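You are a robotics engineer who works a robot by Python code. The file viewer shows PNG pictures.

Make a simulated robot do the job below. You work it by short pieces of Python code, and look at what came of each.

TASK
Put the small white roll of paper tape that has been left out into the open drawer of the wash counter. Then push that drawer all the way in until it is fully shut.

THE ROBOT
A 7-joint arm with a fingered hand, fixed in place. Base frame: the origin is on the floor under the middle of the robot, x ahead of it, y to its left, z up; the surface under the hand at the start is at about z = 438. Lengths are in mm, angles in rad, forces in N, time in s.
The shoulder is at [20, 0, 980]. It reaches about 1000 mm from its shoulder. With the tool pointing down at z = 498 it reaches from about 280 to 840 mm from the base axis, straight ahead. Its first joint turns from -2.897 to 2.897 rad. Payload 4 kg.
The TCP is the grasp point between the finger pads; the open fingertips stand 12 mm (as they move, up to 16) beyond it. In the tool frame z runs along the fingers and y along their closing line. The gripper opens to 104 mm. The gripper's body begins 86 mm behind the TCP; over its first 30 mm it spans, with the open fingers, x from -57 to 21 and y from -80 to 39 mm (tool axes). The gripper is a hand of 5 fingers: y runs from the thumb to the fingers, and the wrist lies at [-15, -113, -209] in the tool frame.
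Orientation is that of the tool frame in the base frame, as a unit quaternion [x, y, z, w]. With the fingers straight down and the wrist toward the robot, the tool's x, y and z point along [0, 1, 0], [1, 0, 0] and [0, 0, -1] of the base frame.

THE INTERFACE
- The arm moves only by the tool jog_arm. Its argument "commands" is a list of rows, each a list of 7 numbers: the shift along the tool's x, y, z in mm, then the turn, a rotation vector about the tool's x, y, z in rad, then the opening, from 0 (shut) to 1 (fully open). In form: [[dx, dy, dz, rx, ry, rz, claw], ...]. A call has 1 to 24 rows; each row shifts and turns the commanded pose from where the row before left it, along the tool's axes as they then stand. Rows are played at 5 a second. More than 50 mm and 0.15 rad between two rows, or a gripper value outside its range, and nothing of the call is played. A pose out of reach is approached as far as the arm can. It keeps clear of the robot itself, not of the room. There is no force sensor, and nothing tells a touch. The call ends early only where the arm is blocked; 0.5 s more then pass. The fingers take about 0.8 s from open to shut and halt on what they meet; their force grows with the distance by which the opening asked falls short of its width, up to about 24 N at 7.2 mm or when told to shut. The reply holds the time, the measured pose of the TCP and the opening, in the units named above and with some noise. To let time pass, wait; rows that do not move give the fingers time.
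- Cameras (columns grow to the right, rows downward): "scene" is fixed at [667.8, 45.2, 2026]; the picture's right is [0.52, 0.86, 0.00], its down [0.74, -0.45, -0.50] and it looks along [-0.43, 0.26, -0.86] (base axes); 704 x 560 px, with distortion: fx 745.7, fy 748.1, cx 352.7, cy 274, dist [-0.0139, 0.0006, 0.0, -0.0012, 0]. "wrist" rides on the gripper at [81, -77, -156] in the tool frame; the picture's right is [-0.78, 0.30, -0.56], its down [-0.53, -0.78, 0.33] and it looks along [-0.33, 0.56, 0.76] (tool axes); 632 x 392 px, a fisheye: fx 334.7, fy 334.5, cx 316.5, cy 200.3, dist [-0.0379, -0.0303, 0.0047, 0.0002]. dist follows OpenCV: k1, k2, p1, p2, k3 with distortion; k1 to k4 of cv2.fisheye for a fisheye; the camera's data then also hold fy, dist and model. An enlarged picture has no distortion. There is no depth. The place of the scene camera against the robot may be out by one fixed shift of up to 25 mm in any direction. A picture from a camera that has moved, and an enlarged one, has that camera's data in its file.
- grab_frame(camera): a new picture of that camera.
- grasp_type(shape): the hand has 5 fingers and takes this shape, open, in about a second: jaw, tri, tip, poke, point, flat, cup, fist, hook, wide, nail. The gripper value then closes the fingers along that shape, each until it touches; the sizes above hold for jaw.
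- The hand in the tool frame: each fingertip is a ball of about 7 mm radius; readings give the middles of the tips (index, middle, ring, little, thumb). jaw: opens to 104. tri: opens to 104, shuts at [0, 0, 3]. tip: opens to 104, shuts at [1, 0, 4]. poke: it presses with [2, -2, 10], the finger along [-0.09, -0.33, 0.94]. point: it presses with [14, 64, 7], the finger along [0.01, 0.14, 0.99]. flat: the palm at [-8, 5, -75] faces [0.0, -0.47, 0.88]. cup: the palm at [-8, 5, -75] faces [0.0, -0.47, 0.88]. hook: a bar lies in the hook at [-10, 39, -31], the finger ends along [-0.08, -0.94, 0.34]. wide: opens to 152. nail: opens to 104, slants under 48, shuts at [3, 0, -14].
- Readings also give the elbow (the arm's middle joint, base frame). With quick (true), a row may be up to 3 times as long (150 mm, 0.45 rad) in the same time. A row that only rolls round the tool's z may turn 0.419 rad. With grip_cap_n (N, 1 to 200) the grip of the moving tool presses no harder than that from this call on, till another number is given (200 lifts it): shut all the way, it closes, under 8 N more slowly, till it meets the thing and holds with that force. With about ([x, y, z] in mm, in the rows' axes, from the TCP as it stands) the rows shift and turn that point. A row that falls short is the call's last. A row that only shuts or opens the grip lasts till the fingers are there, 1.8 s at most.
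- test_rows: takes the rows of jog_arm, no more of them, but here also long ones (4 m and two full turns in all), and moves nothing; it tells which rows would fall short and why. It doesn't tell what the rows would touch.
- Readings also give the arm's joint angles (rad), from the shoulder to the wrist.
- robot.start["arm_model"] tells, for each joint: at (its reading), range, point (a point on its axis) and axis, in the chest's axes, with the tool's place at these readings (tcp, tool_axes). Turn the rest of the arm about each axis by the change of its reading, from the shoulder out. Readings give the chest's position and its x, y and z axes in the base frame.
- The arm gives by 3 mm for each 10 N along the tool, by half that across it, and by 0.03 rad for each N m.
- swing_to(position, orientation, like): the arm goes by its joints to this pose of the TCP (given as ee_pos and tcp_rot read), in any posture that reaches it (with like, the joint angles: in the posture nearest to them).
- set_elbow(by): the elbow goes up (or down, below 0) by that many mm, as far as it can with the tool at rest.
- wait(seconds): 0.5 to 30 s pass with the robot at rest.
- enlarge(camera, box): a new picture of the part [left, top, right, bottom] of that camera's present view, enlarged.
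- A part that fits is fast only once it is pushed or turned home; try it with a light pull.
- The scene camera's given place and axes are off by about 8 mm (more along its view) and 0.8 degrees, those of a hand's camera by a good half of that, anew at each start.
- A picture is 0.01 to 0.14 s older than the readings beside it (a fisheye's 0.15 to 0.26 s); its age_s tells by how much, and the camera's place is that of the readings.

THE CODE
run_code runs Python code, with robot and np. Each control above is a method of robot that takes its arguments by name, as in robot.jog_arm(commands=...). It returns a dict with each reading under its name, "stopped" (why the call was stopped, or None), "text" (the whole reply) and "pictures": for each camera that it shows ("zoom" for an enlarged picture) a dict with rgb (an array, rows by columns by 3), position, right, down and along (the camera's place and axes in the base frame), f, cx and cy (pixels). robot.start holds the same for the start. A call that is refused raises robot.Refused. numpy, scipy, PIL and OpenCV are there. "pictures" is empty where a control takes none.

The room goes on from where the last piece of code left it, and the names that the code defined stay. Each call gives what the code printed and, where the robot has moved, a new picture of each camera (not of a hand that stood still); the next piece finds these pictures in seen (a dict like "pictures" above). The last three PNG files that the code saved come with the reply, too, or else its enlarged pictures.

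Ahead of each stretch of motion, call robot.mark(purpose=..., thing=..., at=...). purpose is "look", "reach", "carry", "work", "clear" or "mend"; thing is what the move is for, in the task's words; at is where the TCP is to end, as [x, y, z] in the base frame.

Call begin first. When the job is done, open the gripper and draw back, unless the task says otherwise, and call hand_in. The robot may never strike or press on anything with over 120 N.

Request:
begin()

```text
The code runs in /workdir/runs/start0.
time: 0.0
ee_pos: [149.0, 487.8, 1099.5]
tcp_rot: [0.707, 0.707, -0.001, -0.002]
width: 103.9
shape: jaw
fingertips: [[6.8, 57.5, 3.1], [-11.0, 59.0, 4.6], [-27.7, 58.7, 0.2], [-43.2, 56.4, -20.4], [-0.8, -58.7, 1.9]]
joint angles: [-1.531, 0.253, 0.003, 1.422, -0.648, 1.466, 1.606]
elbow: [23.7, 94.7, 1346.3]
chest position: [0.1, -0.4, 979.2]
chest axes: [[1.0, 0.0, 0.0], [0.0, 1.0, 0.0], [0.0, 0.0, 1.0]]
at 0 s; pictures: scene, wrist
```

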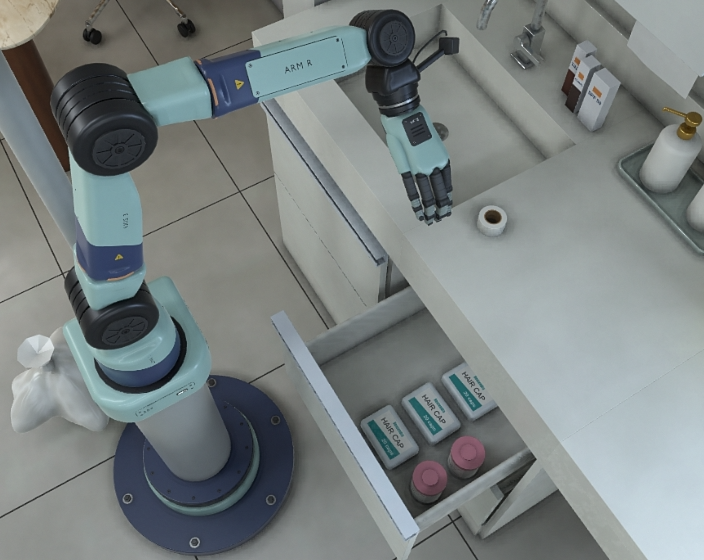

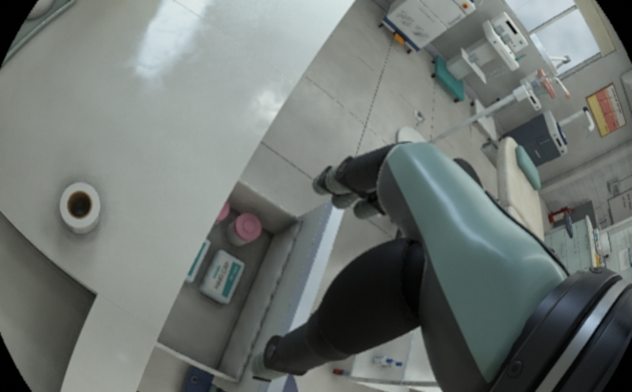

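```python
import pprint
s=robot.start
for k,v in s.items():
    if k!='pictures': print(k, ':', v)
for c,p in s['pictures'].items():
    print(c,{k:(v if k!='rgb' else v.shape) for k,v in p.items()})
from PIL import Image
z=robot.enlarge(camera='scene',box=[440,170,560,270]); print({k:(v if k!='rgb' else v.shape) for k,v in z['pictures']['zoom'].items()})
z2=robot.enlarge(camera='scene',box=[250,260,590,560])
z3=robot.enlarge(camera='wrist',box=[30,160,130,260])
```

```text
stopped : None
text : time: 0.0
ee_pos: [149.0, 487.8, 1099.5]
tcp_rot: [0.707, 0.707, -0.001, -0.002]
width: 103.9
shape: jaw
fingertips: [[6.8, 57.5, 3.1], [-11.0, 59.0, 4.6], [-27.7, 58.7, 0.2], [-43.2, 56.4, -20.4], [-0.8, -58.7, 1.9]]
joint angles: [-1.531, 0.253, 0.003, 1.422, -0.648, 1.466, 1.606]
elbow: [23.7, 94.7, 1346.3]
chest position: [0.1, -0.4, 979.2]
chest axes: [[1.0, 0.0, 0.0], [0.0, 1.0, 0.0], [0.0, 0.0, 1.0]]
time : 0.0
ee_pos : [149.0, 487.8, 1099.5]
tcp_rot : [0.707, 0.707, -0.001, -0.002]
width : 103.9
shape : jaw
fingertips : [[6.8, 57.5, 3.1], [-11.0, 59.0, 4.6], [-27.7, 58.7, 0.2], [-43.2, 56.4, -20.4], [-0.8, -58.7, 1.9]]
joint angles : [-1.531, 0.253, 0.003, 1.422, -0.648, 1.466, 1.606]
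elbow : [23.7, 94.7, 1346.3]
chest position : [0.1, -0.4, 979.2]
chest axes : [[1.0, 0.0, 0.0], [0.0, 1.0, 0.0], [0.0, 0.0, 1.0]]
arm_model : {'at': [-1.53118, 0.25307, 0.00384, 1.42175, -0.64682, 1.46643, 1.605], 'range': [[-2.86234, 2.86234], [-1.46608, 2.05949], [-2.56563, 2.56563], [0.03491, 2.6529], [-2.86234, 2.86234], [-2.00713, 2.00713], [-3.00197, 3.00197]], 'point': [[20.0, 0.0, -190.0], [20.0, 0.0, 0.0], [21.1, 28.5, 110.4], [23.8, 95.1, 367.9], [28.1, 215.9, 355.3], [37.3, 472.8, 328.4], [79.3, 472.8, 272.4]], 'axis': [[0.0, 0.0, -1.0], [-0.9992, 0.0396, 0.0], [0.0099, 0.2502, 0.9681], [-0.9994, 0.036, 0.001], [0.0357, 0.994, -0.1038], [-0.8003, -0.0338, -0.5986], [0.599, -0.0002, -0.8008]], 'slides': [False, False, False, False, False, False, False], 'tcp': [150.1, 487.7, 118.8], 'tool_axes': [[0.0004, 1.0, 0.0], [1.0, -0.0004, -0.0036], [-0.0036, 0.0, -1.0]]}
scene {'position': array([ 667.8,   45.2, 2026. ]), 'right': array([0.5163, 0.8564, 0.    ]), 'down': array([ 0.7393, -0.4458, -0.5047]), 'along': array([-0.4322,  0.2606, -0.8633]), 'f': 745.7, 'cx': 352.7, 'cy': 274.0, 'fy': 748.1, 'dist': array([-0.0139,  0.0006,  0.    , -0.0012,  0.    ]), 'model': 'radial', 'age_s': 0.02, 'rgb': (560, 704, 3)}
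wrist {'position': array([  73. ,  569.1, 1254.7]), 'right': array([ 0.2973, -0.776 ,  0.5561]), 'down': array([-0.7784, -0.5343, -0.3295]), 'along': array([ 0.5529, -0.3349, -0.763 ]), 'f': 334.7, 'cx': 316.5, 'cy': 200.3, 'fy': 334.5, 'dist': array([-0.0379, -0.0303,  0.0047,  0.0002]), 'model': 'fisheye', 'age_s': 0.213, 'rgb': (392, 632, 3)}
{'position': array([ 667.8,   45.2, 2026. ]), 'right': array([0.5163, 0.8564, 0.    ]), 'down': array([ 0.7393, -0.4458, -0.5047]), 'along': array([-0.4322,  0.2606, -0.8633]), 'f': 4205.0, 'cx': -480.4, 'cy': 585.7, 'age_s': 0.02, 'rgb': (563, 704, 3)}
at 0 s; pictures: 002_zoom.png, 003_zoom.png, 004_zoom.png
```

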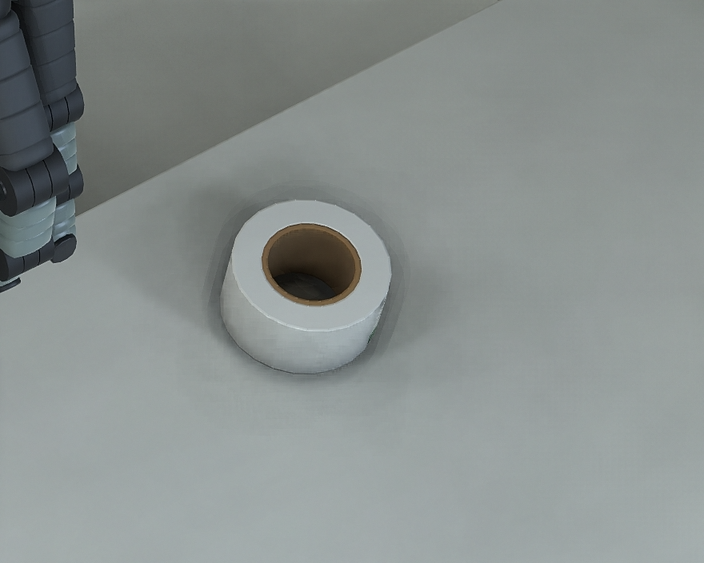

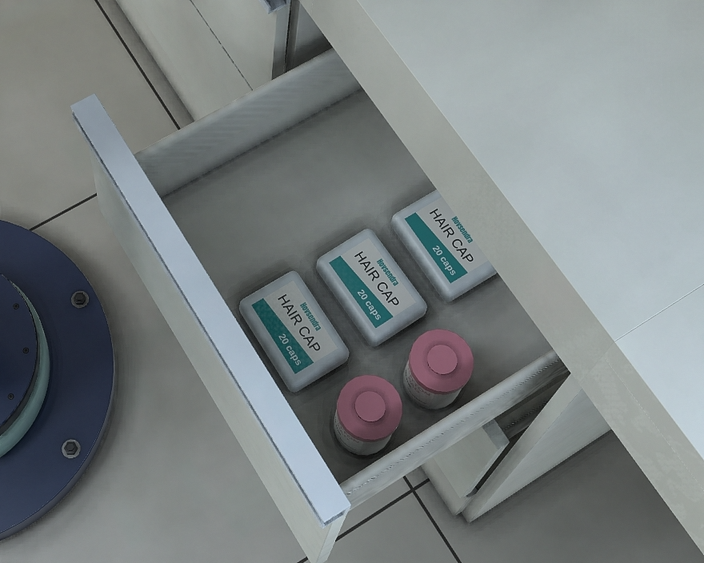

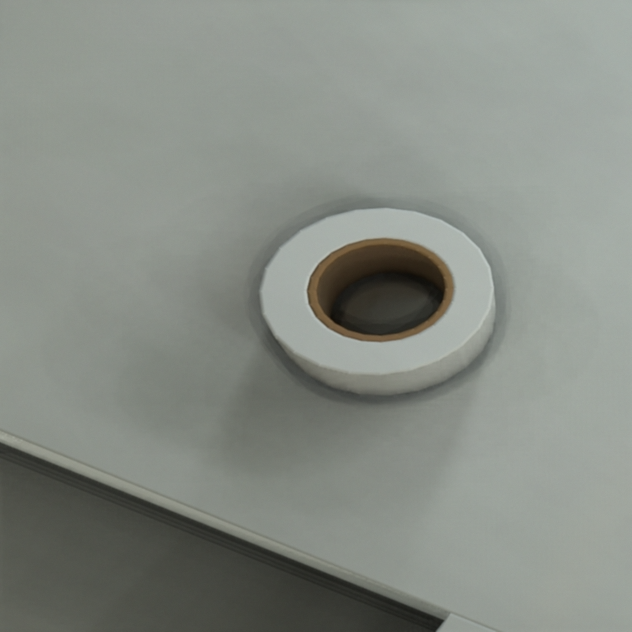

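```python
import cv2
from scipy.spatial.transform import Rotation as Rot
np.set_printoptions(precision=3,suppress=True)
def ray(p,u,v):
    m=p.get('model')
    fy=p.get('fy',p['f'])
    K=np.array([[p['f'],0,p['cx']],[0,fy,p['cy']],[0,0,1.]])
    pt=np.array([[[u,v]]],float)
    if m=='fisheye': x,y=cv2.fisheye.undistortPoints(pt,K,np.array(p['dist'],float))[0,0]
    elif m=='radial': x,y=cv2.undistortPoints(pt,K,np.array(p['dist'],float))[0,0]
    else: x,y=(u-p['cx'])/p['f'],(v-p['cy'])/fy
    d=x*np.array(p['right'])+y*np.array(p['down'])+np.array(p['along'])
    return np.array(p['position'],float),d/np.linalg.norm(d)
def proj(p,X):
    X=np.atleast_2d(np.array(X,float))-p['position']
    c=np.stack([X@p['right'],X@p['down'],X@p['along']],1)
    m=p.get('model'); fy=p.get('fy',p['f'])
    K=np.array([[p['f'],0,p['cx']],[0,fy,p['cy']],[0,0,1.]])
    if m=='fisheye': return cv2.fisheye.projectPoints(c[:,None],np.zeros(3),np.zeros(3),K,np.array(p['dist'],float))[0][:,0]
    return cv2.projectPoints(c,np.zeros(3),np.zeros(3),K,np.array(p['dist'],float) if m=='radial' else None)[0][:,0]
def atz(p,u,v,z):
    o,d=ray(p,u,v); return o+d*(z-o[2])/d[2]
def tri(*rs):
    A=np.zeros((3,3));b=np.zeros(3)
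    for o,d in rs:
        M=np.eye(3)-np.outer(d,d);A+=M;b+=M@o
    X=np.linalg.solve(A,b)
    return X,[round(float(np.linalg.norm(np.cross(X-o,d))),1) for o,d in rs]
Z1=z['pictures']['zoom'];Z2=z2['pictures']['zoom'];Z3=z3['pictures']['zoom']
S0=s['pictures']['scene'];W0=s['pictures']['wrist']
print({k:(v if k!='rgb' else v.shape) for k,v in Z3.items()})
X,e=tri(ray(Z1,311.5,264),ray(Z3,380.5,289.5));print(X,e)
for a,b in [((232,258),(391,272))]:
    print(np.linalg.norm(atz(Z1,*a,X[2])-atz(Z1,*b,X[2])))
print(np.linalg.norm(atz(Z3,261,292,X[2])-atz(Z3,495,290,X[2])))
z4=robot.enlarge(camera='wrist',box=[140,170,360,392]);Z4=z4['pictures']['zoom']
z5=robot.enlarge(camera='scene',box=[240,60,460,360]);Z5=z5['pictures']['zoom']
z6=robot.enlarge(camera='scene',box=[360,420,560,560]);Z6=z6['pictures']['zoom']
```

```text
{'position': array([  73. ,  569.1, 1254.7]), 'right': array([ 0.297, -0.776,  0.556]), 'down': array([-0.778, -0.534, -0.33 ]), 'along': array([ 0.553, -0.335, -0.763]), 'f': 966.2, 'cx': 1245.7, 'cy': 272.4, 'age_s': 0.213, 'rgb': (632, 632, 3)}
[143.765 658.877 921.105] [2.6, 2.6]
50.42831828637948
47.75667378410914
at 0 s; pictures: 005_zoom.png, 006_zoom.png, 007_zoom.png
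```

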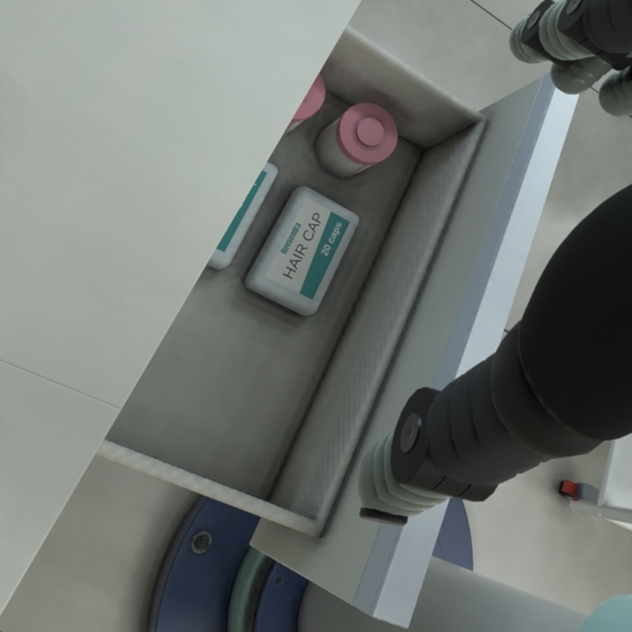

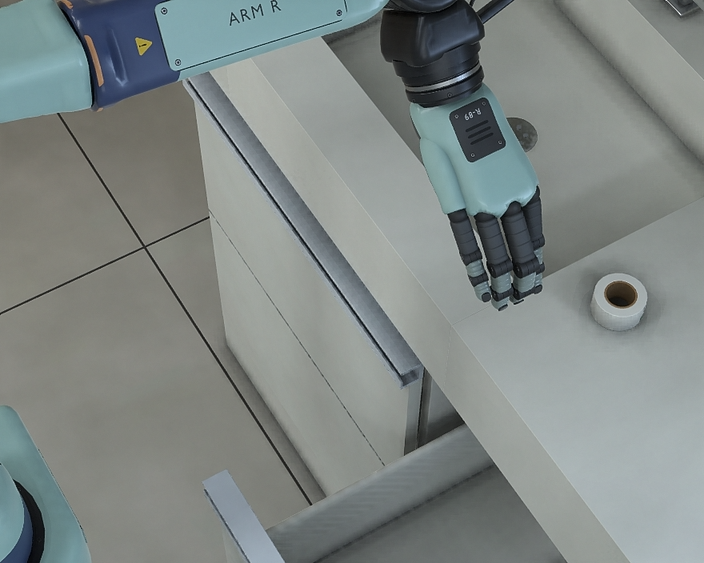

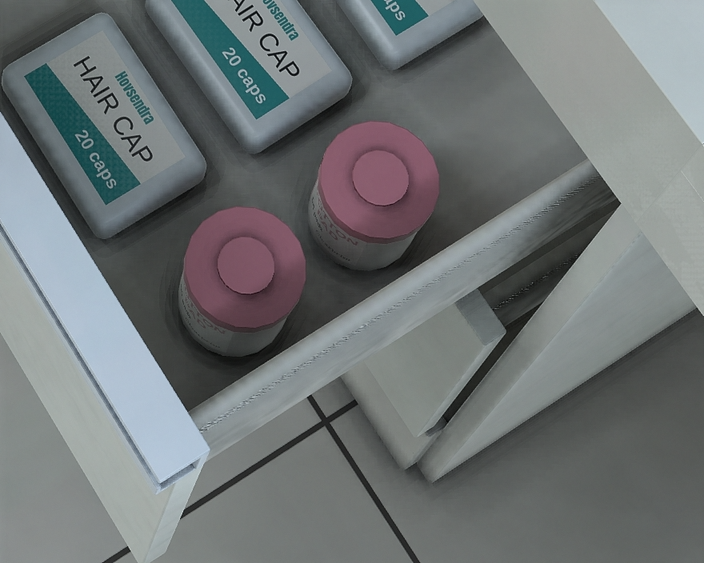

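```python
for n,a,b in [('knob',(Z4,370,131),(Z6,246,265)),
 ('front R inner',(Z4,551,74),(Z6,208,450)),
 ('front L inner',(Z4,373,617),(Z5,226,470)),
 ('front L outer',(Z4,408,628),(Z5,203,482)),
 ('teal a',(Z4,351,221),(Z6,109,204)),
 ('teal b',(Z4,313,299),(Z6,25,74)),
 ('seam',(Z4,120,408),(Z5,455,322)),
 ('side L front',(Z4,320,531),(Z2,135,154)),
 ('side R front',(Z4,485,120),(Z6,195,420)),
 ]:
    print(n,*tri(ray(*a),ray(*b)))
for zz in (896,):
    print('edge scene',[atz(Z2,u,v,zz) for u,v in [(357,0),(619,339),(704,452)]])
    print('edge wrist',[atz(Z4,u,v,zz) for u,v in [(361,0),(120,408),(0,612)]])
    print('tape base',atz(Z1,301,310,zz))
print('base', atz(S0,205,465,0))
```

```text
knob [408.524 390.455 541.598] [7.4, 7.4]
front R inner [499.604 285.283 695.318] [3.8, 3.8]
front L inner [ 21.541 283.963 715.912] [9.7, 9.7]
front L outer [ 21.947 256.361 716.498] [9.6, 9.6]
teal a [328.074 352.308 490.925] [7.5, 7.5]
teal b [235.919 352.279 491.979] [9.2, 9.2]
seam [ 77.785 518.771 893.371] [6.1, 6.1]
side L front [ 57.099 303.867 617.062] [6.0, 6.0]
side R front [468.446 300.667 601.909] [1.0, 1.0]
edge scene [array([142.263, 508.368, 896.   ]), array([527.5  , 510.952, 896.   ]), array([634.359, 510.087, 896.   ])]
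edge wrist [array([312.502, 521.616, 896.   ]), array([ 81.948, 523.465, 896.   ]), array([ 12.276, 523.875, 896.   ])]
tape base [144.143 656.295 896.   ]
base [-37.752  -1.787   0.   ]
at 0 s; pictures: none, as the robot has not moved
```

```python
ZA=robot.enlarge(camera='scene',box=[385,150,485,240])['pictures']['zoom']
ZB=robot.enlarge(camera='scene',box=[90,360,320,560])['pictures']['zoom']
ZC=robot.enlarge(camera='scene',box=[330,0,480,130])['pictures']['zoom']
def Rof(r): return Rot.from_quat(r['tcp_rot']).as_matrix()
tips=np.array(s['ee_pos'])+np.array(s['fingertips'])@Rof(s).T
print(tips);print(proj(ZA,tips))
```

```text
[[ 206.486  494.605 1096.166]
 [ 207.98   476.807 1094.634]
 [ 207.699  460.1   1099.012]
 [ 205.486  444.571 1119.599]
 [  90.292  487.003 1097.848]]
[[448.121 474.472]
 [389.63  514.536]
 [332.612 533.887]
 [280.009 507.279]
 [156.866 152.282]]
at 0 s; pictures: 008_zoom.png, 009_zoom.png, 010_zoom.png
```

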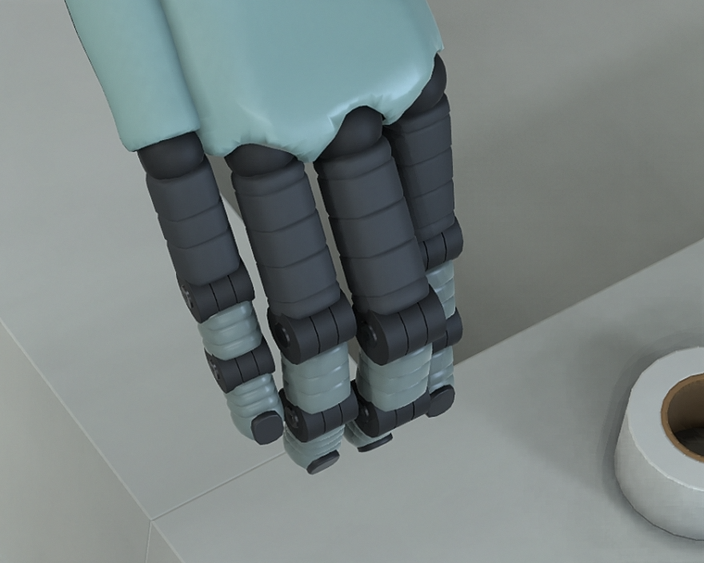

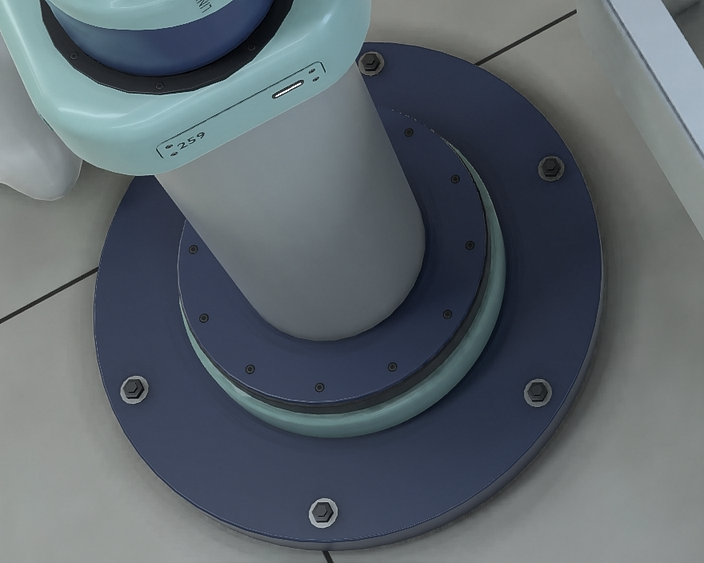

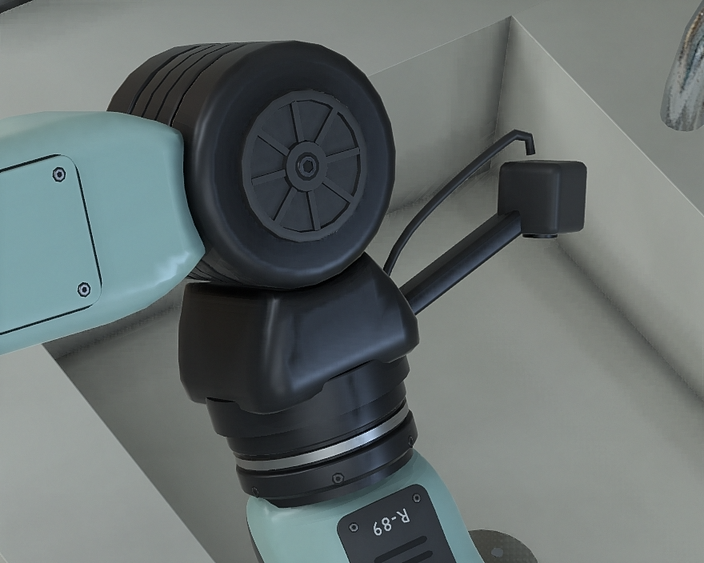

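```python
ZD=robot.enlarge(camera='scene',box=[40,50,200,190])['pictures']['zoom']
ZE=robot.enlarge(camera='scene',box=[55,260,215,400])['pictures']['zoom']
ZF=robot.enlarge(camera='scene',box=[330,215,460,335])['pictures']['zoom']
```

```text
at 0 s; pictures: 011_zoom.png, 012_zoom.png, 013_zoom.png
```

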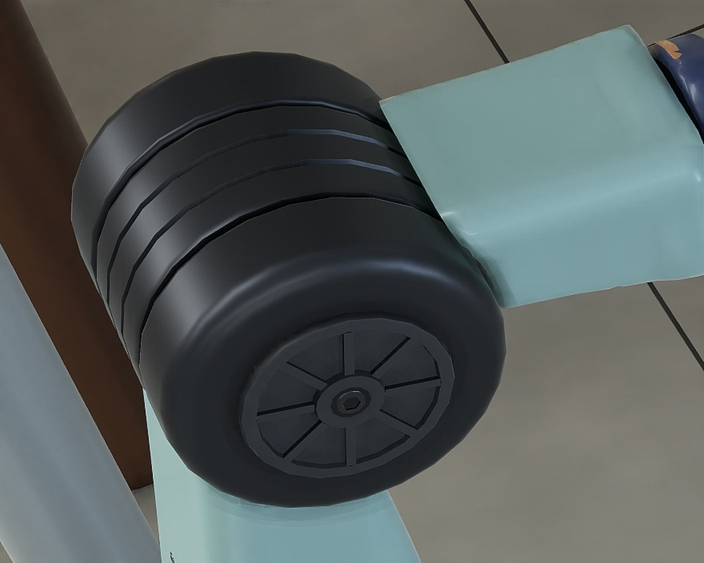

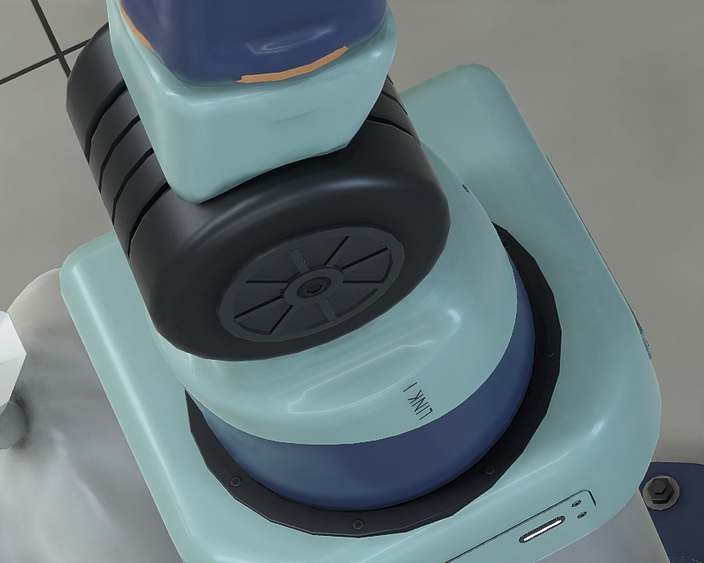

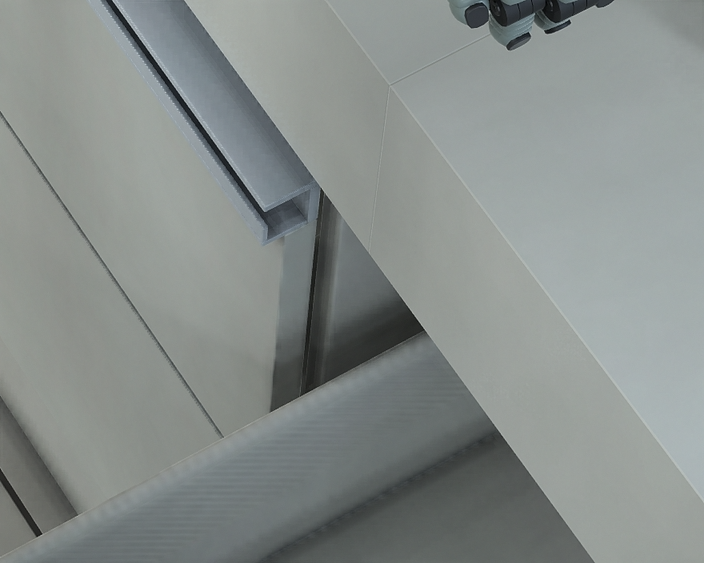

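```python
from scipy.optimize import least_squares
def corr(p,x):
    q=dict(p);R=Rot.from_rotvec(x[3:6]).as_matrix()
    q['position']=np.array(p['position'])+x[:3]
    for k in('right','down','along'): q[k]=R@np.array(p[k])
    return q
def corrw(p,x,Rt):
    return corr(p,np.r_[Rt@x[:3],Rt@x[3:6]])
R0=Rof(s)
def rd(r,X):
    o,d=r; return np.cross(np.array(X)-o,d)
def skew(r1,r2):
    n=np.cross(r1[1],r2[1]);n/=np.linalg.norm(n);return (r2[0]-r1[0])@n
pairs=[('tape',(Z3,380.5,289.5),(Z1,311.5,264)),('knob',(Z4,370,131),(Z6,246,265)),
 ('front L inner',(Z4,373,617),(Z5,226,470)),
 ('front L outer',(Z4,408,628),(Z5,203,482)),
 ('teal a',(Z4,351,221),(Z6,109,204)),
 ('teal b',(Z4,313,299),(Z6,25,74)),
 ('seam',(Z4,120,408),(ZF,390,84))]
bolts=[(371,63),(551,168),(538,392),(323,513),(134,389)]
def res(x):
    xs,xw=x[:6],x[6:12];r=[]
    r+=list(xs[:3]/15)+list(xs[3:]/0.01)+list(xw[:3]/3)+list(xw[3:]/0.006)
    for t,uv in zip(tips[:4],[(436,398),(368,432),(313,455),(258,422)]): r+=list(rd(ray(corr(ZA,xs),*uv),t)/3)
    rb,ph,zb=x[12:15]
    for i,uv in enumerate(bolts):
        a=ph-i*np.pi/3
        r+=list(rd(ray(corr(ZB,xs),*uv),[rb*np.cos(a),rb*np.sin(a),zb])/1.5)
    r.append((zb-30)/15)
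    for P,uv,o,d in [(ZC,(308,166),[36.5,472.8,1308.4],[.8003,.0338,.5986]),(ZD,(350,402),[23.8,95.1,1347.3],[.9994,-.036,0]),(ZE,(312,288),[20,0,980],[.9992,-.0396,0])]:
        r.append(skew(ray(corr(P,xs),*uv),(np.array(o),np.array(d)))/1.5)
    for n,a,b in pairs:
        r.append(skew(ray(corrw(a[0],xw,R0),*a[1:]),ray(corr(b[0],xs),*b[1:]))/1.5)
    # level counter edge, same line in both
    ze,ye,k=x[15:18]
    for P,uv in [(corr(Z2,xs),(357,0)),(corr(Z2,xs),(619,339)),(corr(Z2,xs),(704,452)),(corrw(Z4,xw,R0),(361,0)),(corrw(Z4,xw,R0),(120,408)),(corrw(Z4,xw,R0),(0,612))]:
        X=atz(P,*uv,ze); r.append((X[1]-ye-k*X[0])/1.5)
    return np.array(r)
x0=np.r_[np.zeros(12),230,2.5,30,896,520,0]
sol=least_squares(res,x0);xs=sol.x[:6];xw=sol.x[6:12]
print(sol.x,sol.cost);print(np.round(sol.fun,1))
for n,a,b in pairs+[('front R inner',(Z4,551,74),(Z6,208,450)),('side L front',(Z4,320,531),(Z2,135,154)),('side R front',(Z4,485,120),(Z6,195,420))]:
    print(n,*tri(ray(corrw(a[0],xw,R0),*a[1:]),ray(corr(b[0],xs),*b[1:])))
```

```text
[  7.957  -9.993  -1.407   0.003  -0.014   0.001  -3.358   1.174   3.133
  -0.001  -0.005  -0.007 214.705   2.594  50.582 861.042 513.156   0.008] 9.691182478378565
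[ 0.5 -0.7 -0.1  0.3 -1.4  0.1 -1.1  0.4  1.  -0.2 -0.8 -1.2 -0.1 -1.
 -0.5 -0.4 -0.3  0.  -0.5 -0.7 -0.1 -0.4 -0.2  0.1  0.1 -0.2 -0.   0.1
  0.1 -0.   0.3  0.3 -0.1 -0.1 -0.   0.   0.   0.3 -0.   1.4  1.4  0.4
 -0.2 -0.3 -0.9  0.6  0.7  0.7 -0.5 -0.4 -0.8  0.7  0.1 -1.   0.4  0.7]
tape [152.449 665.595 885.648] [0.2, 0.2]
knob [428.588 385.28  513.188] [0.7, 0.7]
front L inner [ 32.476 275.183 696.277] [0.4, 0.4]
front L outer [ 33.271 247.301 697.897] [0.5, 0.5]
teal a [346.364 345.834 461.228] [0.5, 0.5]
teal b [251.811 345.391 461.396] [0.3, 0.3]
seam [ 84.526 514.009 860.061] [0.3, 0.3]
front R inner [520.433 278.035 676.585] [1.6, 1.6]
side L front [ 68.785 295.392 593.743] [4.2, 4.2]
side R front [489.208 293.607 579.78 ] [7.4, 7.4]
at 0 s; pictures: none, as the robot has not moved
```

```python
cs=lambda P:corr(P,xs)
print('apron bottom', [ (lambda o,d:o+d*(514-o[1])/d[1])(*ray(cs(ZF),*uv)) for uv in [(369,255),(594,562),(186,0)]])
for zz in (680,690,700):
  print(zz,'neighbour handle',atz(cs(ZF),266,211,zz),atz(cs(ZF),316,183,zz),'drawer',atz(cs(Z5),203,482,zz),atz(cs(Z5),226,470,zz),atz(cs(Z6),160,487,zz),atz(cs(Z6),208,450,zz))
print('floor edge left',[atz(cs(Z2),u,v,438) for u,v in [(165,196),(360,90)]])
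print('caps',[atz(cs(Z2),u,v,455) for u,v in [(238,303),(294,269),(317,258),(371,227),(391,215)]])
print('wrist floor',[atz(corrw(Z4,xw,R0),u,v,438) for u,v in [(268,500),(421,151),(246,285),(310,317)]])
# roll height
top=np.array([152.45,665.6,885.6])
for h in (20,25,30):
    a=np.linspace(0,2*np.pi,200);P=top+np.stack([26*np.cos(a),26*np.sin(a),-h+0*a],1);uv=proj(cs(Z1),P);print(h,uv[:,1].max(),uv[:,0].min())
P=top+np.stack([26*np.cos(a),26*np.sin(a),0*a],1);uv=proj(cs(Z1),P);print(uv.min(0),uv.max(0));uv=proj(corrw(Z3,xw,R0),P);print(uv.min(0),uv.max(0))

from scipy.spatial.transform import Slerp
from scipy.interpolate import CubicSpline, PchipInterpolator
def Ryt(yaw,tilt=0):
    # yaw: heading of tool y (deg); tilt: fingers swing toward tool y
    c,s_=np.cos(np.radians(yaw)),np.sin(np.radians(yaw))
    y=np.array([c,s_,0]);zz=np.array([0,0,-1.]);x=np.cross(y,zz)
    t=np.radians(tilt);z2=zz*np.cos(t)+y*np.sin(t);y2=np.cross(z2,x)
    return np.stack([x,y2,z2],1)
cmd={'p':np.array(s['ee_pos'],float),'R':R0.copy()}
def mkrows(poses,start=None):
    p,R=(cmd['p'],cmd['R']) if start is None else start
    rows=[]
    for q,Q,g in poses:
        rows.append([*map(float,R.T@(np.array(q)-p)),*map(float,Rot.from_matrix(R.T@Q).as_rotvec()),float(np.clip(g,0,1))]);p,R=np.array(q,float),Q
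    return rows
def ease(n,a=0.25,b=0.3):
    t=(np.arange(2000)+.5)/2000;v=np.minimum(1,np.minimum(t/a if a else 1,(1-t)/b if b else 1));c=np.r_[0,np.cumsum(v)];c/=c[-1]
    return np.interp(np.arange(1,n+1)/n,np.linspace(0,1,2001),c)
def path(W,n,a=0.25,b=0.3):
    # W rows: x,y,z,yaw,tilt,grip
    W=np.array(W,float);d=np.diff(W,axis=0)
    L=np.maximum(np.linalg.norm(d[:,:3],axis=1),np.hypot(d[:,3],d[:,4])*np.pi/180*280)+1e-6
    u=np.r_[0,np.cumsum(L)]/L.sum();f=PchipInterpolator(u,W)
    return [(w[:3],Ryt(w[3],w[4]),w[5]) for w in f(ease(n,a,b))]
def chk(rows):
    r=np.array(rows);print(len(r),'rows; max step',np.linalg.norm(r[:,:3],axis=1).max().round(1),'max turn',np.linalg.norm(r[:,3:6],axis=1).max().round(3))
def go(poses,**k):
    rows=mkrows(poses);r=robot.jog_arm(commands=rows,**k)
    cmd['p'],cmd['R']=np.array(poses[-1][0],float),poses[-1][1]
    print('stopped',r['stopped'],'t',r['time'],'pos',r['ee_pos'],'err',np.array(r['ee_pos'])-cmd['p'],'rot err',Rot.from_matrix(cmd['R'].T@Rof(r)).as_rotvec(),'width',r['width'])
    print('tips',r['fingertips'],'q',r['joint angles'],'elbow',r['elbow'])
    return r
P1=path([[149,487.8,1099.5,0,0,1],[151,610,1040,55,0,.95],[152,663,955,90,0,.85]],16,.2,.25)
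chk(mkrows(P1));print(robot.test_rows(commands=mkrows(P1))['text'])
ends=[(np.array([152,665,881.]),Ryt(90),.5),(np.array([152,650,940.]),Ryt(95),.5),(np.array([160,410,930.]),Ryt(170),.5),(np.array([160,410,458.]),Ryt(180),.5),(np.array([160,410,760.]),Ryt(180),.5),(np.array([290,160,760.]),Ryt(90,25),.5),(np.array([290,160,600.]),Ryt(90,30),.5),(np.array([290,480,600.]),Ryt(90,30),.5)]
print(robot.test_rows(commands=mkrows([P1[-1]]+ends))['text'])
```

```text
apron bottom [array([ 84.458, 514.   , 725.369]), array([253.731, 514.   , 726.867]), array([-66.558, 514.   , 728.059])]
680 neighbour handle [ 21.213 503.452 680.   ] [ 20.257 530.488 680.   ] drawer [ 25.106 250.37  680.   ] [ 25.006 278.302 680.   ] [524.273 248.688 680.   ] [521.791 278.713 680.   ]
690 neighbour handle [ 26.081 499.969 690.   ] [ 25.132 526.804 690.   ] drawer [ 29.945 248.769 690.   ] [ 29.845 276.494 690.   ] [525.399 247.1   690.   ] [522.936 276.902 690.   ]
700 neighbour handle [ 30.949 496.487 700.   ] [ 30.007 523.121 700.   ] drawer [ 34.784 247.169 700.   ] [ 34.685 274.686 700.   ] [526.526 245.512 700.   ] [524.081 275.091 700.   ]
floor edge left [array([ 74.7  , 330.125, 438.   ]), array([ 75.628, 615.941, 438.   ])]
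caps [array([240.636, 333.201, 455.   ]), array([239.052, 411.283, 455.   ]), array([241.488, 441.94 , 455.   ]), array([241.833, 518.642, 455.   ]), array([241.413, 547.901, 455.   ])]
wrist floor [array([ 71.636, 291.388, 438.   ]), array([478.724, 295.927, 438.   ]), array([239.586, 411.135, 438.   ]), array([239.304, 333.33 , 438.   ])]
20 363.9314161249244 223.20050152984754
25 372.1643306319079 220.86665290770543
30 380.34574611157575 218.5472580301116
[232.683 198.411] [392.145 330.475]
[258.239 209.433] [491.588 375.063]
16 rows; max step 21.2 max turn 0.127
every row is in reach
fingertips at the last pose, as now bent (base frame): [[147.0, 721.0, 951.0], [164.0, 722.0, 950.0], [181.0, 722.0, 954.0], [196.0, 720.0, 973.0], [153.0, 604.0, 952.0]]
every row is in reach
fingertips at the last pose, as now bent (base frame): [[285.0, 531.0, 626.0], [302.0, 532.0, 625.0], [319.0, 530.0, 629.0], [334.0, 519.0, 644.0], [291.0, 429.0, 568.0]]
at 0 s; pictures: scene, wrist
```

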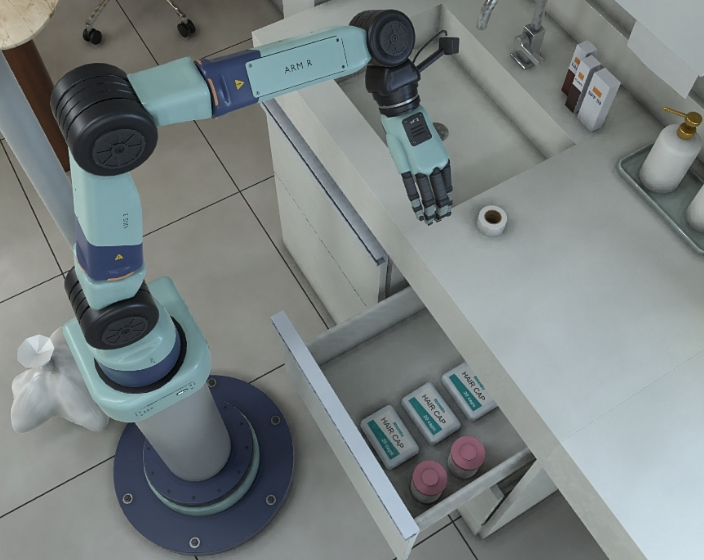

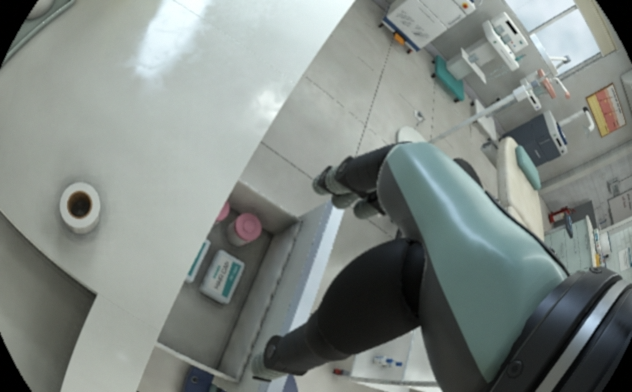

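```python
robot.mark(purpose='reach',thing='roll of paper tape',at=[152,665,881])
r=robot.grasp_type(shape='tri');print(r['fingertips'],r['width'])
P1=path([[149,487.8,1099.5,0,0,1],[151,610,1040,55,0,.93],[152,664,955,90,0,.85]],15,.2,.25)
chk(mkrows(P1))
r1=go(P1)
W1=robot.grab_frame(camera='wrist')['pictures']['wrist'];R1=Rof(r1)
uv=proj(corrw(W1,xw,R1),top)[0];print(uv)
Y1=robot.enlarge(camera='wrist',box=[int(uv[0]-60),int(uv[1]-60),int(uv[0]+60),int(uv[1]+60)])['pictures']['zoom']
```

```text
[[8.4, 58.4, 3.4], [-9.0, 60.1, 4.0], [-25.2, -8.3, -49.5], [-35.7, -8.8, -54.7], [-0.8, -58.7, 1.9]] 102.0
15 rows; max step 22.2 max turn 0.135
stopped None t 4.5 pos [154.1, 663.6, 955.7] err [ 2.1 -0.4  0.7] rot err [ 0.     0.002 -0.002] width 89.5
tips [[9.4, 50.4, 5.0], [-9.1, 51.1, 3.8], [-25.0, -7.0, -55.9], [-37.3, -8.5, -61.5], [0.4, -51.6, 2.8]] q [-0.97, 0.649, 0.534, 1.325, -0.272, 0.613, -0.091] elbow [150.6, 190.8, 1284.1]
[260.461 274.863]
at 4 s; pictures: scene, wrist, 020_zoom.png
```

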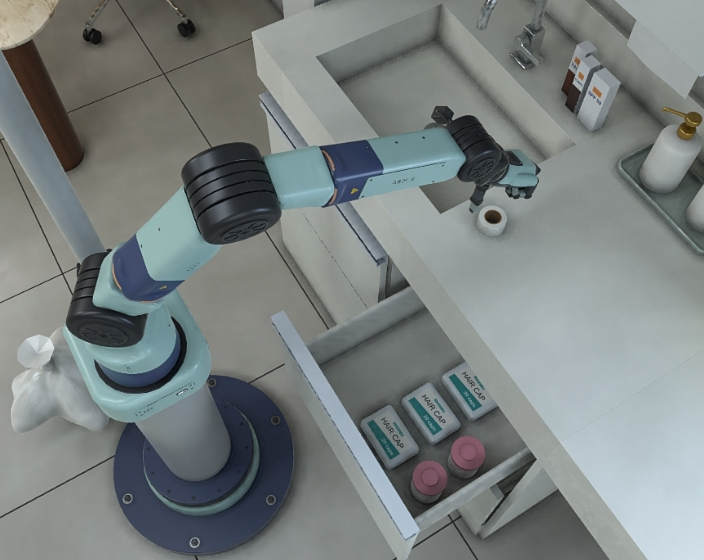

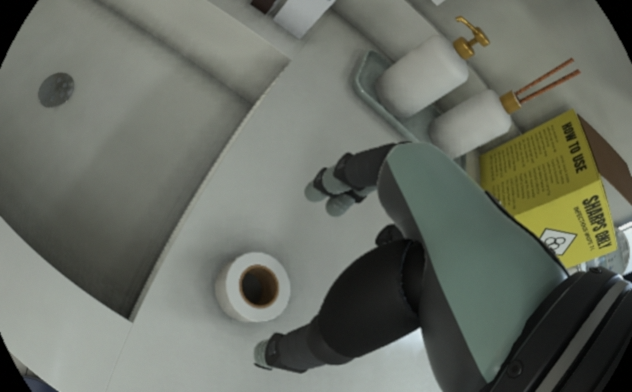

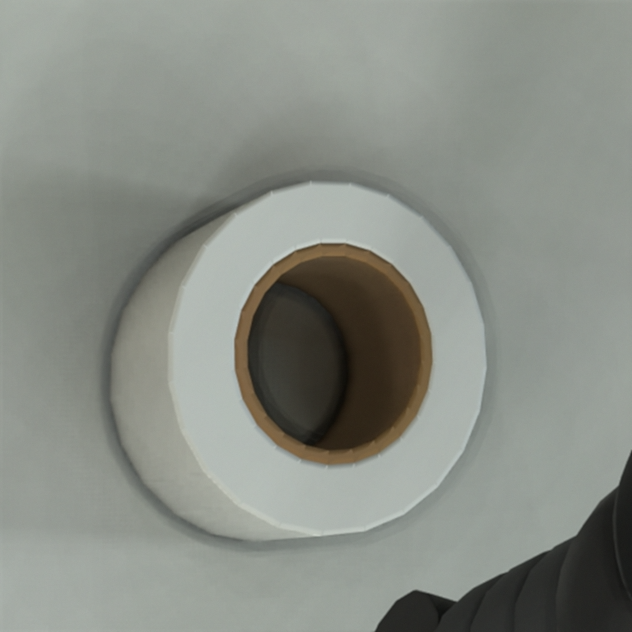

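```python
Y2=robot.enlarge(camera='wrist',box=[230,140,390,390])['pictures']['zoom']
Y3=robot.enlarge(camera='wrist',box=[80,270,190,380])['pictures']['zoom']
Y4=robot.enlarge(camera='scene',box=[420,120,600,250])['pictures']['zoom']
tips1=np.array(r1['ee_pos'])+np.array(r1['fingertips'])@R1.T
print(tips1);print(proj(Y2,tips1),proj(corrw(Y2,xw,R1),tips1),proj(cs(Y4),tips1))
print(Y1['position'],W1['position'])
print(tri(ray(corrw(Y1,xw,R1),333,354),ray(corrw(Z3,xw,R0),380.5,289.5),ray(cs(Z1),311.5,264)))
print(tri(ray(Y1,333,354),ray(Z3,380.5,289.5)))
```

```text
[[ 144.589  713.981  950.719]
 [ 163.09   714.718  951.882]
 [ 179.226  656.65  1011.55 ]
 [ 191.54   655.175 1017.125]
 [ 153.798  611.999  952.901]]
[[352.115 112.973]
 [401.883 143.174]
 [573.345 311.849]
 [634.966 341.989]
 [258.273 483.309]] [[347.333 108.646]
 [397.897 139.997]
 [571.62  311.747]
 [634.788 343.226]
 [246.579 486.14 ]] [[384.558 269.125]
 [411.047 295.07 ]
 [356.024 294.449]
 [373.225 308.217]
 [216.466 373.941]]
[  71.9  586.1 1110.9] [  71.9  586.1 1110.9]
(array([153.436, 661.358, 888.681]), [5.6, 3.9, 2.2])
(array([157.628, 668.608, 867.471]), [7.5, 7.5])
at 4 s; pictures: 022_zoom.png, 023_zoom.png, 024_zoom.png
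```

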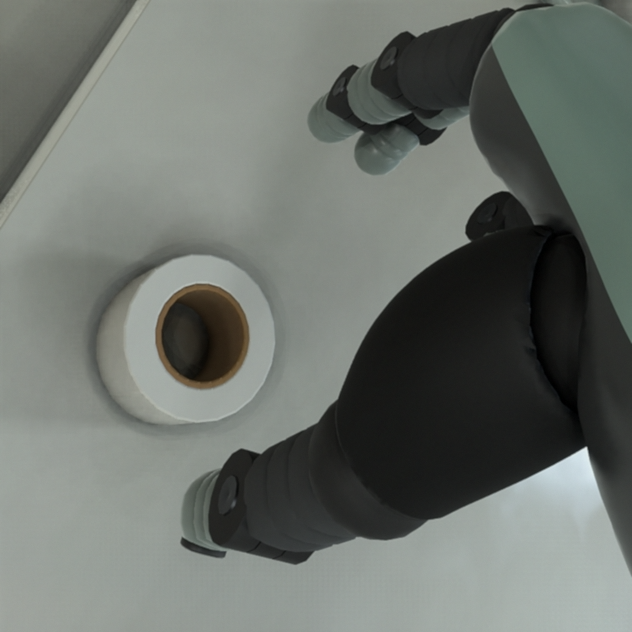

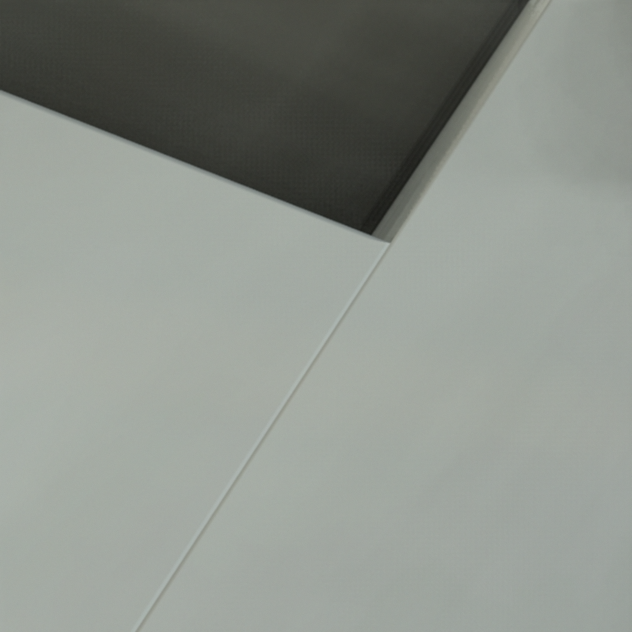

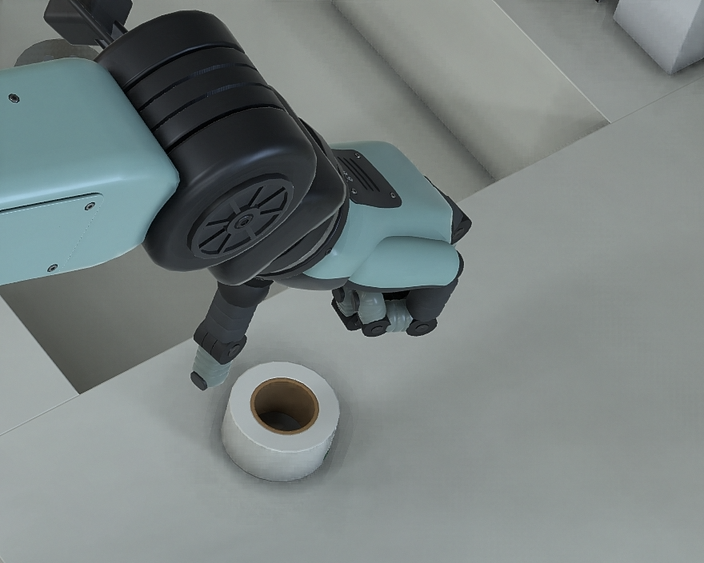

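```python
def core_pts(P):
    im=P['rgb'].astype(float);m=((im[...,0]-im[...,2])>14).astype(np.uint8)
    m=cv2.morphologyEx(m,cv2.MORPH_CLOSE,np.ones((5,5),np.uint8))
    c=max(cv2.findContours(m,cv2.RETR_EXTERNAL,cv2.CHAIN_APPROX_NONE)[0],key=lambda c:cv2.contourArea(cv2.convexHull(c)))
    E=cv2.fitEllipse(cv2.convexHull(c));(cx,cy),(A,B),an=E;an=np.radians(an);t=np.linspace(0,2*np.pi,8,endpoint=False)
    print(E)
    return np.stack([cx+(A/2+.5)*np.cos(t)*np.cos(an)-(B/2+.5)*np.sin(t)*np.sin(an),cy+(A/2+.5)*np.cos(t)*np.sin(an)+(B/2+.5)*np.sin(t)*np.cos(an)],1)
cp=[core_pts(P) for P in (Z1,Z3,Y1)]
Wc=lambda P,R:(lambda xs,xw:corrw(P,xw,R))
Sc=lambda P:(lambda xs,xw:corr(P,xs))
multi={'tape':[(Sc(Z1),311.5,264),(Wc(Z3,R0),380.5,289.5),(Wc(Y1,R1),333,354)],
 'sinknear':[(Sc(Y4),80,394),(Wc(Z3,R0),451,613),(Wc(Y3,R1),390,242)],
 'sinkfar':[(Sc(Y4),610,123),(Wc(W1,R1),290,61)],
 'drain':[(Sc(S0),440,131.5),(Wc(W1,R1),56.5,90)]}
def res2(x):
    xs,xw=x[:6],x[6:12];r=list(res(x[:18]));r[6:9]=list(xw[:3]/5);r[9:12]=list(xw[3:]/0.008)
    for t,uv in zip(tips1[[0,1,4]],[(328,122),(376,155),(203,515)]): r+=list(rd(ray(corrw(Y2,xw,R1),*uv),t)/2)
    r+=list(rd(ray(corr(Y4,xs),205,374),tips1[4])/2.5)
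    for n,obs in multi.items():
        if n=='drain':continue
        rs=[ray(f(xs,xw),u,v) for f,u,v in obs];X,_=tri(*rs)
        for q in rs: r+=list(rd(q,X)/1.2)
        if n=='tape': T=X
        else: r.append((X[2]-x[15])/2)
    for P,pts in zip((corr(Z1,xs),corrw(Z3,xw,R0),corrw(Y1,xw,R1)),cp):
        Q=np.array([atz(P,u,v,T[2]) for u,v in pts]);r.append((np.linalg.norm(Q-Q.mean(0),axis=1).mean()-x[18])/0.15)
    return np.array(r)
sol2=least_squares(res2,np.r_[sol.x,15]);xs=sol2.x[:6];xw=sol2.x[6:12]
print(sol2.x,sol2.cost);print(np.round(sol2.fun,1))
for n,obs in multi.items(): print(n,*tri(*[ray(f(xs,xw),u,v) for f,u,v in obs]))
for n,a,b in pairs+[('front R inner',(Z4,551,74),(Z6,208,450))]:
    print(n,*tri(ray(corrw(a[0],xw,R0),*a[1:]),ray(corr(b[0],xs),*b[1:])))
```

```text
((311.1492614746094, 264.3088684082031), (81.2611083984375, 100.91670227050781), 103.89813995361328)
((380.15167236328125, 289.34075927734375), (104.50528717041016, 147.01573181152344), 86.55061340332031)
((333.1885070800781, 353.34820556640625), (199.38124084472656, 222.68014526367188), 177.96676635742188)
[  8.663  -8.897  -1.297   0.004  -0.015   0.003  -5.951   5.561  -2.19
  -0.004  -0.007  -0.009 215.612   2.596  41.401 866.883 509.363   0.012
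  16.333] 15.459158503106012
[ 0.6 -0.6 -0.1  0.4 -1.5  0.3 -1.2  1.1 -0.4 -0.6 -0.9 -1.1 -0.  -1.2
 -0.6 -0.3 -0.6 -0.1 -0.4 -0.9 -0.2 -0.3 -0.5 -0.   0.  -0.2 -0.   0.
  0.1 -0.   0.3  0.3 -0.1 -0.2 -0.1  0.  -0.   0.2 -0.   0.8  1.   0.3
 -0.  -0.5 -0.9  0.5  0.6  0.7 -0.5 -0.6 -0.2  0.9  0.1 -1.7  0.2  0.7
  0.6 -0.5 -0.1  0.1 -0.3 -0.1 -1.2  0.7 -0.5 -1.4  0.6  1.  -0.2  0.1
  0.1  0.3 -0.1  0.  -0.1  0.  -0.  -0.2  0.2  0.2 -0.3 -0.  -0.   0.5
 -0.2  0.   0.7  0.1  0.   0.  -0.1 -0.  -0.  -1.3 -0.1  0.7 -0.6]
tape [157.165 661.045 894.149] [0.3, 0.4, 0.1]
sinknear [ 89.85  594.241 868.255] [0.4, 0.4, 0.7]
sinkfar [ 86.895 924.941 864.316] [0.1, 0.1]
drain [-94.909 721.309 841.181] [1.5, 1.5]
tape [157.177 661.088 894.18 ] [0.4, 0.4]
knob [432.496 382.935 527.098] [0.7, 0.7]
front L inner [ 39.522 273.262 706.696] [0.3, 0.3]
front L outer [ 40.367 245.595 708.335] [0.4, 0.4]
teal a [351.205 343.652 475.698] [0.5, 0.5]
teal b [257.525 343.058 475.634] [0.3, 0.3]
seam [ 90.139 510.596 868.48 ] [0.5, 0.5]
front R inner [523.563 276.919 688.936] [1.5, 1.5]
at 4 s; pictures: none, as the robot has not moved
```

```python
robot.mark(purpose='reach',thing='roll of paper tape',at=[157,661,887])
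P2=path([[152,664,955,90,0,.85],[155.5,661.5,920,90,0,.79],[156,661.2,887,90,0,.74]],6,.25,.5)
r2=go(P2)
R2=Rof(r2)
Y5=robot.enlarge(camera='wrist',box=[220,150,400,380])['pictures']['zoom']
```

```text
stopped None t 6.2 pos [155.6, 661.2, 886.3] err [-0.4 -0.  -0.7] rot err [ 0.     0.002 -0.002] width 79.2
tips [[8.9, 46.6, 4.1], [-8.5, 46.0, 4.6], [-25.1, -7.1, -54.9], [-37.3, -8.5, -61.5], [0.0, -45.6, 3.6]] q [-0.984, 0.719, 0.494, 1.403, -0.304, 0.464, -0.08] elbow [159.6, 205.5, 1264.7]
at 6 s; pictures: scene, wrist, 026_zoom.png
```

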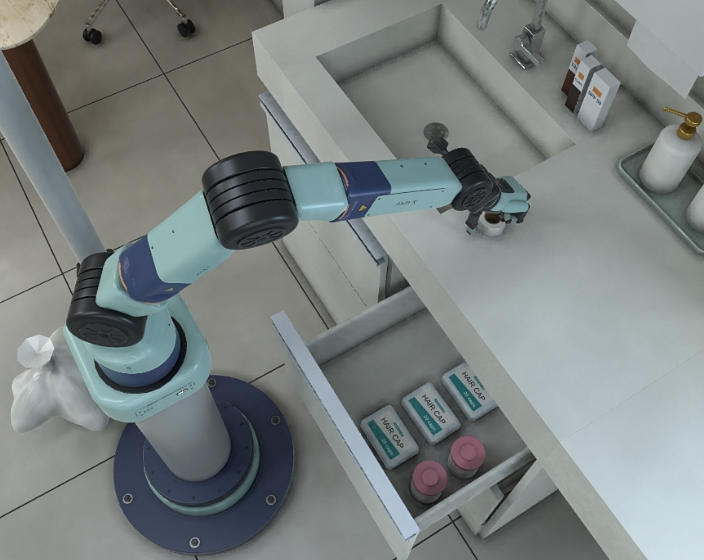

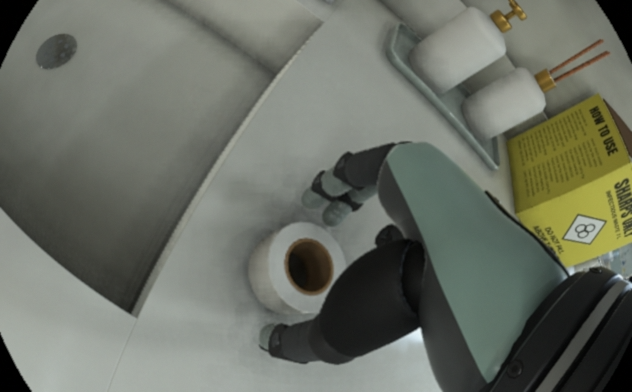

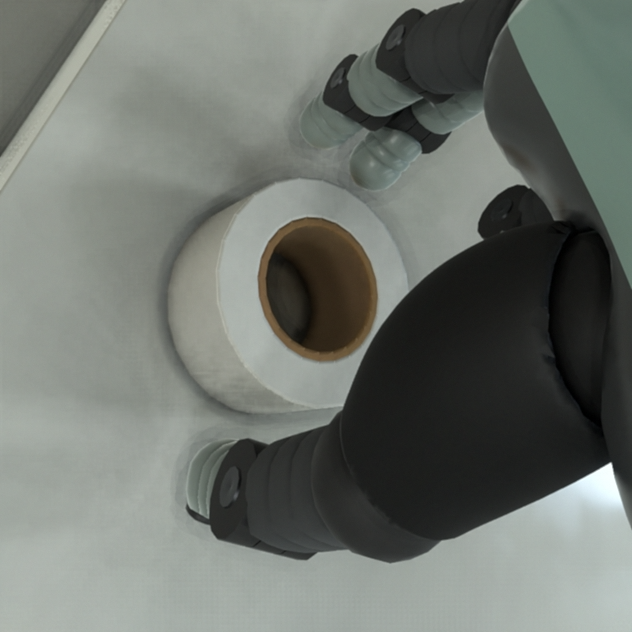

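```python
c5=core_pts(Y5)
X,e=tri(ray(corrw(Y5,xw,R2),*c5.mean(0)),ray(corrw(Y1,xw,R1),333,354),ray(corrw(Z3,xw,R0),380.5,289.5),ray(cs(Z1),311.5,264));print(X,e)
for zz in (890,894,898):
    Q=np.array([atz(corrw(Y5,xw,R2),u,v,zz) for u,v in c5]);Q1=np.array([atz(corrw(Y1,xw,R1),u,v,zz) for u,v in cp[2]])
    print(zz,Q.mean(0),np.linalg.norm(Q-Q.mean(0),axis=1).mean(),Q1.mean(0),np.linalg.norm(Q1-Q1.mean(0),axis=1).mean(),'tool',R2.T@(Q.mean(0)-r2['ee_pos']))
```

```text
((317.5208740234375, 289.04522705078125), (118.14014434814453, 146.38632202148438), 164.40972900390625)
[157.277 660.745 894.259] [0.8, 0.2, 0.7, 0.2]
890 [159.941 662.399 890.   ] 16.57427606800499 [158.809 662.679 890.   ] 16.557255521239973 tool [-4.336  1.19  -3.709]
894 [157.885 660.496 894.   ] 16.14231237448316 [157.358 661.406 894.   ] 16.260368790966428 tool [-2.268 -0.709 -7.705]
898 [155.828 658.592 898.   ] 15.710348680961314 [155.906 660.132 898.   ] 15.963482060692893 tool [ -0.2    -2.608 -11.7  ]
at 6 s; pictures: none, as the robot has not moved
```

```python
r3=go([(cmd['p'].copy(),cmd['R'].copy(),0)],grip_cap_n=10)
R3=Rof(r3)
Y6=robot.enlarge(camera='wrist',box=[220,150,400,380])['pictures']['zoom']
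c6=core_pts(Y6);Q=np.array([atz(corrw(Y6,xw,R3),u,v,894) for u,v in c6]);print(Q.mean(0),R3.T@(Q.mean(0)-r3['ee_pos']))
```

```text
stopped None t 8.2 pos [155.7, 661.2, 886.5] err [-0.3 -0.  -0.5] rot err [ 0.     0.002 -0.002] width 44.2
tips [[8.7, 25.8, 5.0], [-8.6, 26.2, 4.7], [-24.7, -6.9, -59.1], [-35.8, -8.4, -64.2], [0.4, -36.5, 3.5]] q [-0.984, 0.719, 0.492, 1.403, -0.304, 0.464, -0.079] elbow [159.6, 205.5, 1264.7]
((308.55474853515625, 311.7674865722656), (122.093994140625, 149.82774353027344), 167.1119384765625)
[157.953 654.863 894.   ] [-2.225 -6.342 -7.504]
at 8 s; pictures: scene, wrist, 029_zoom.png
```

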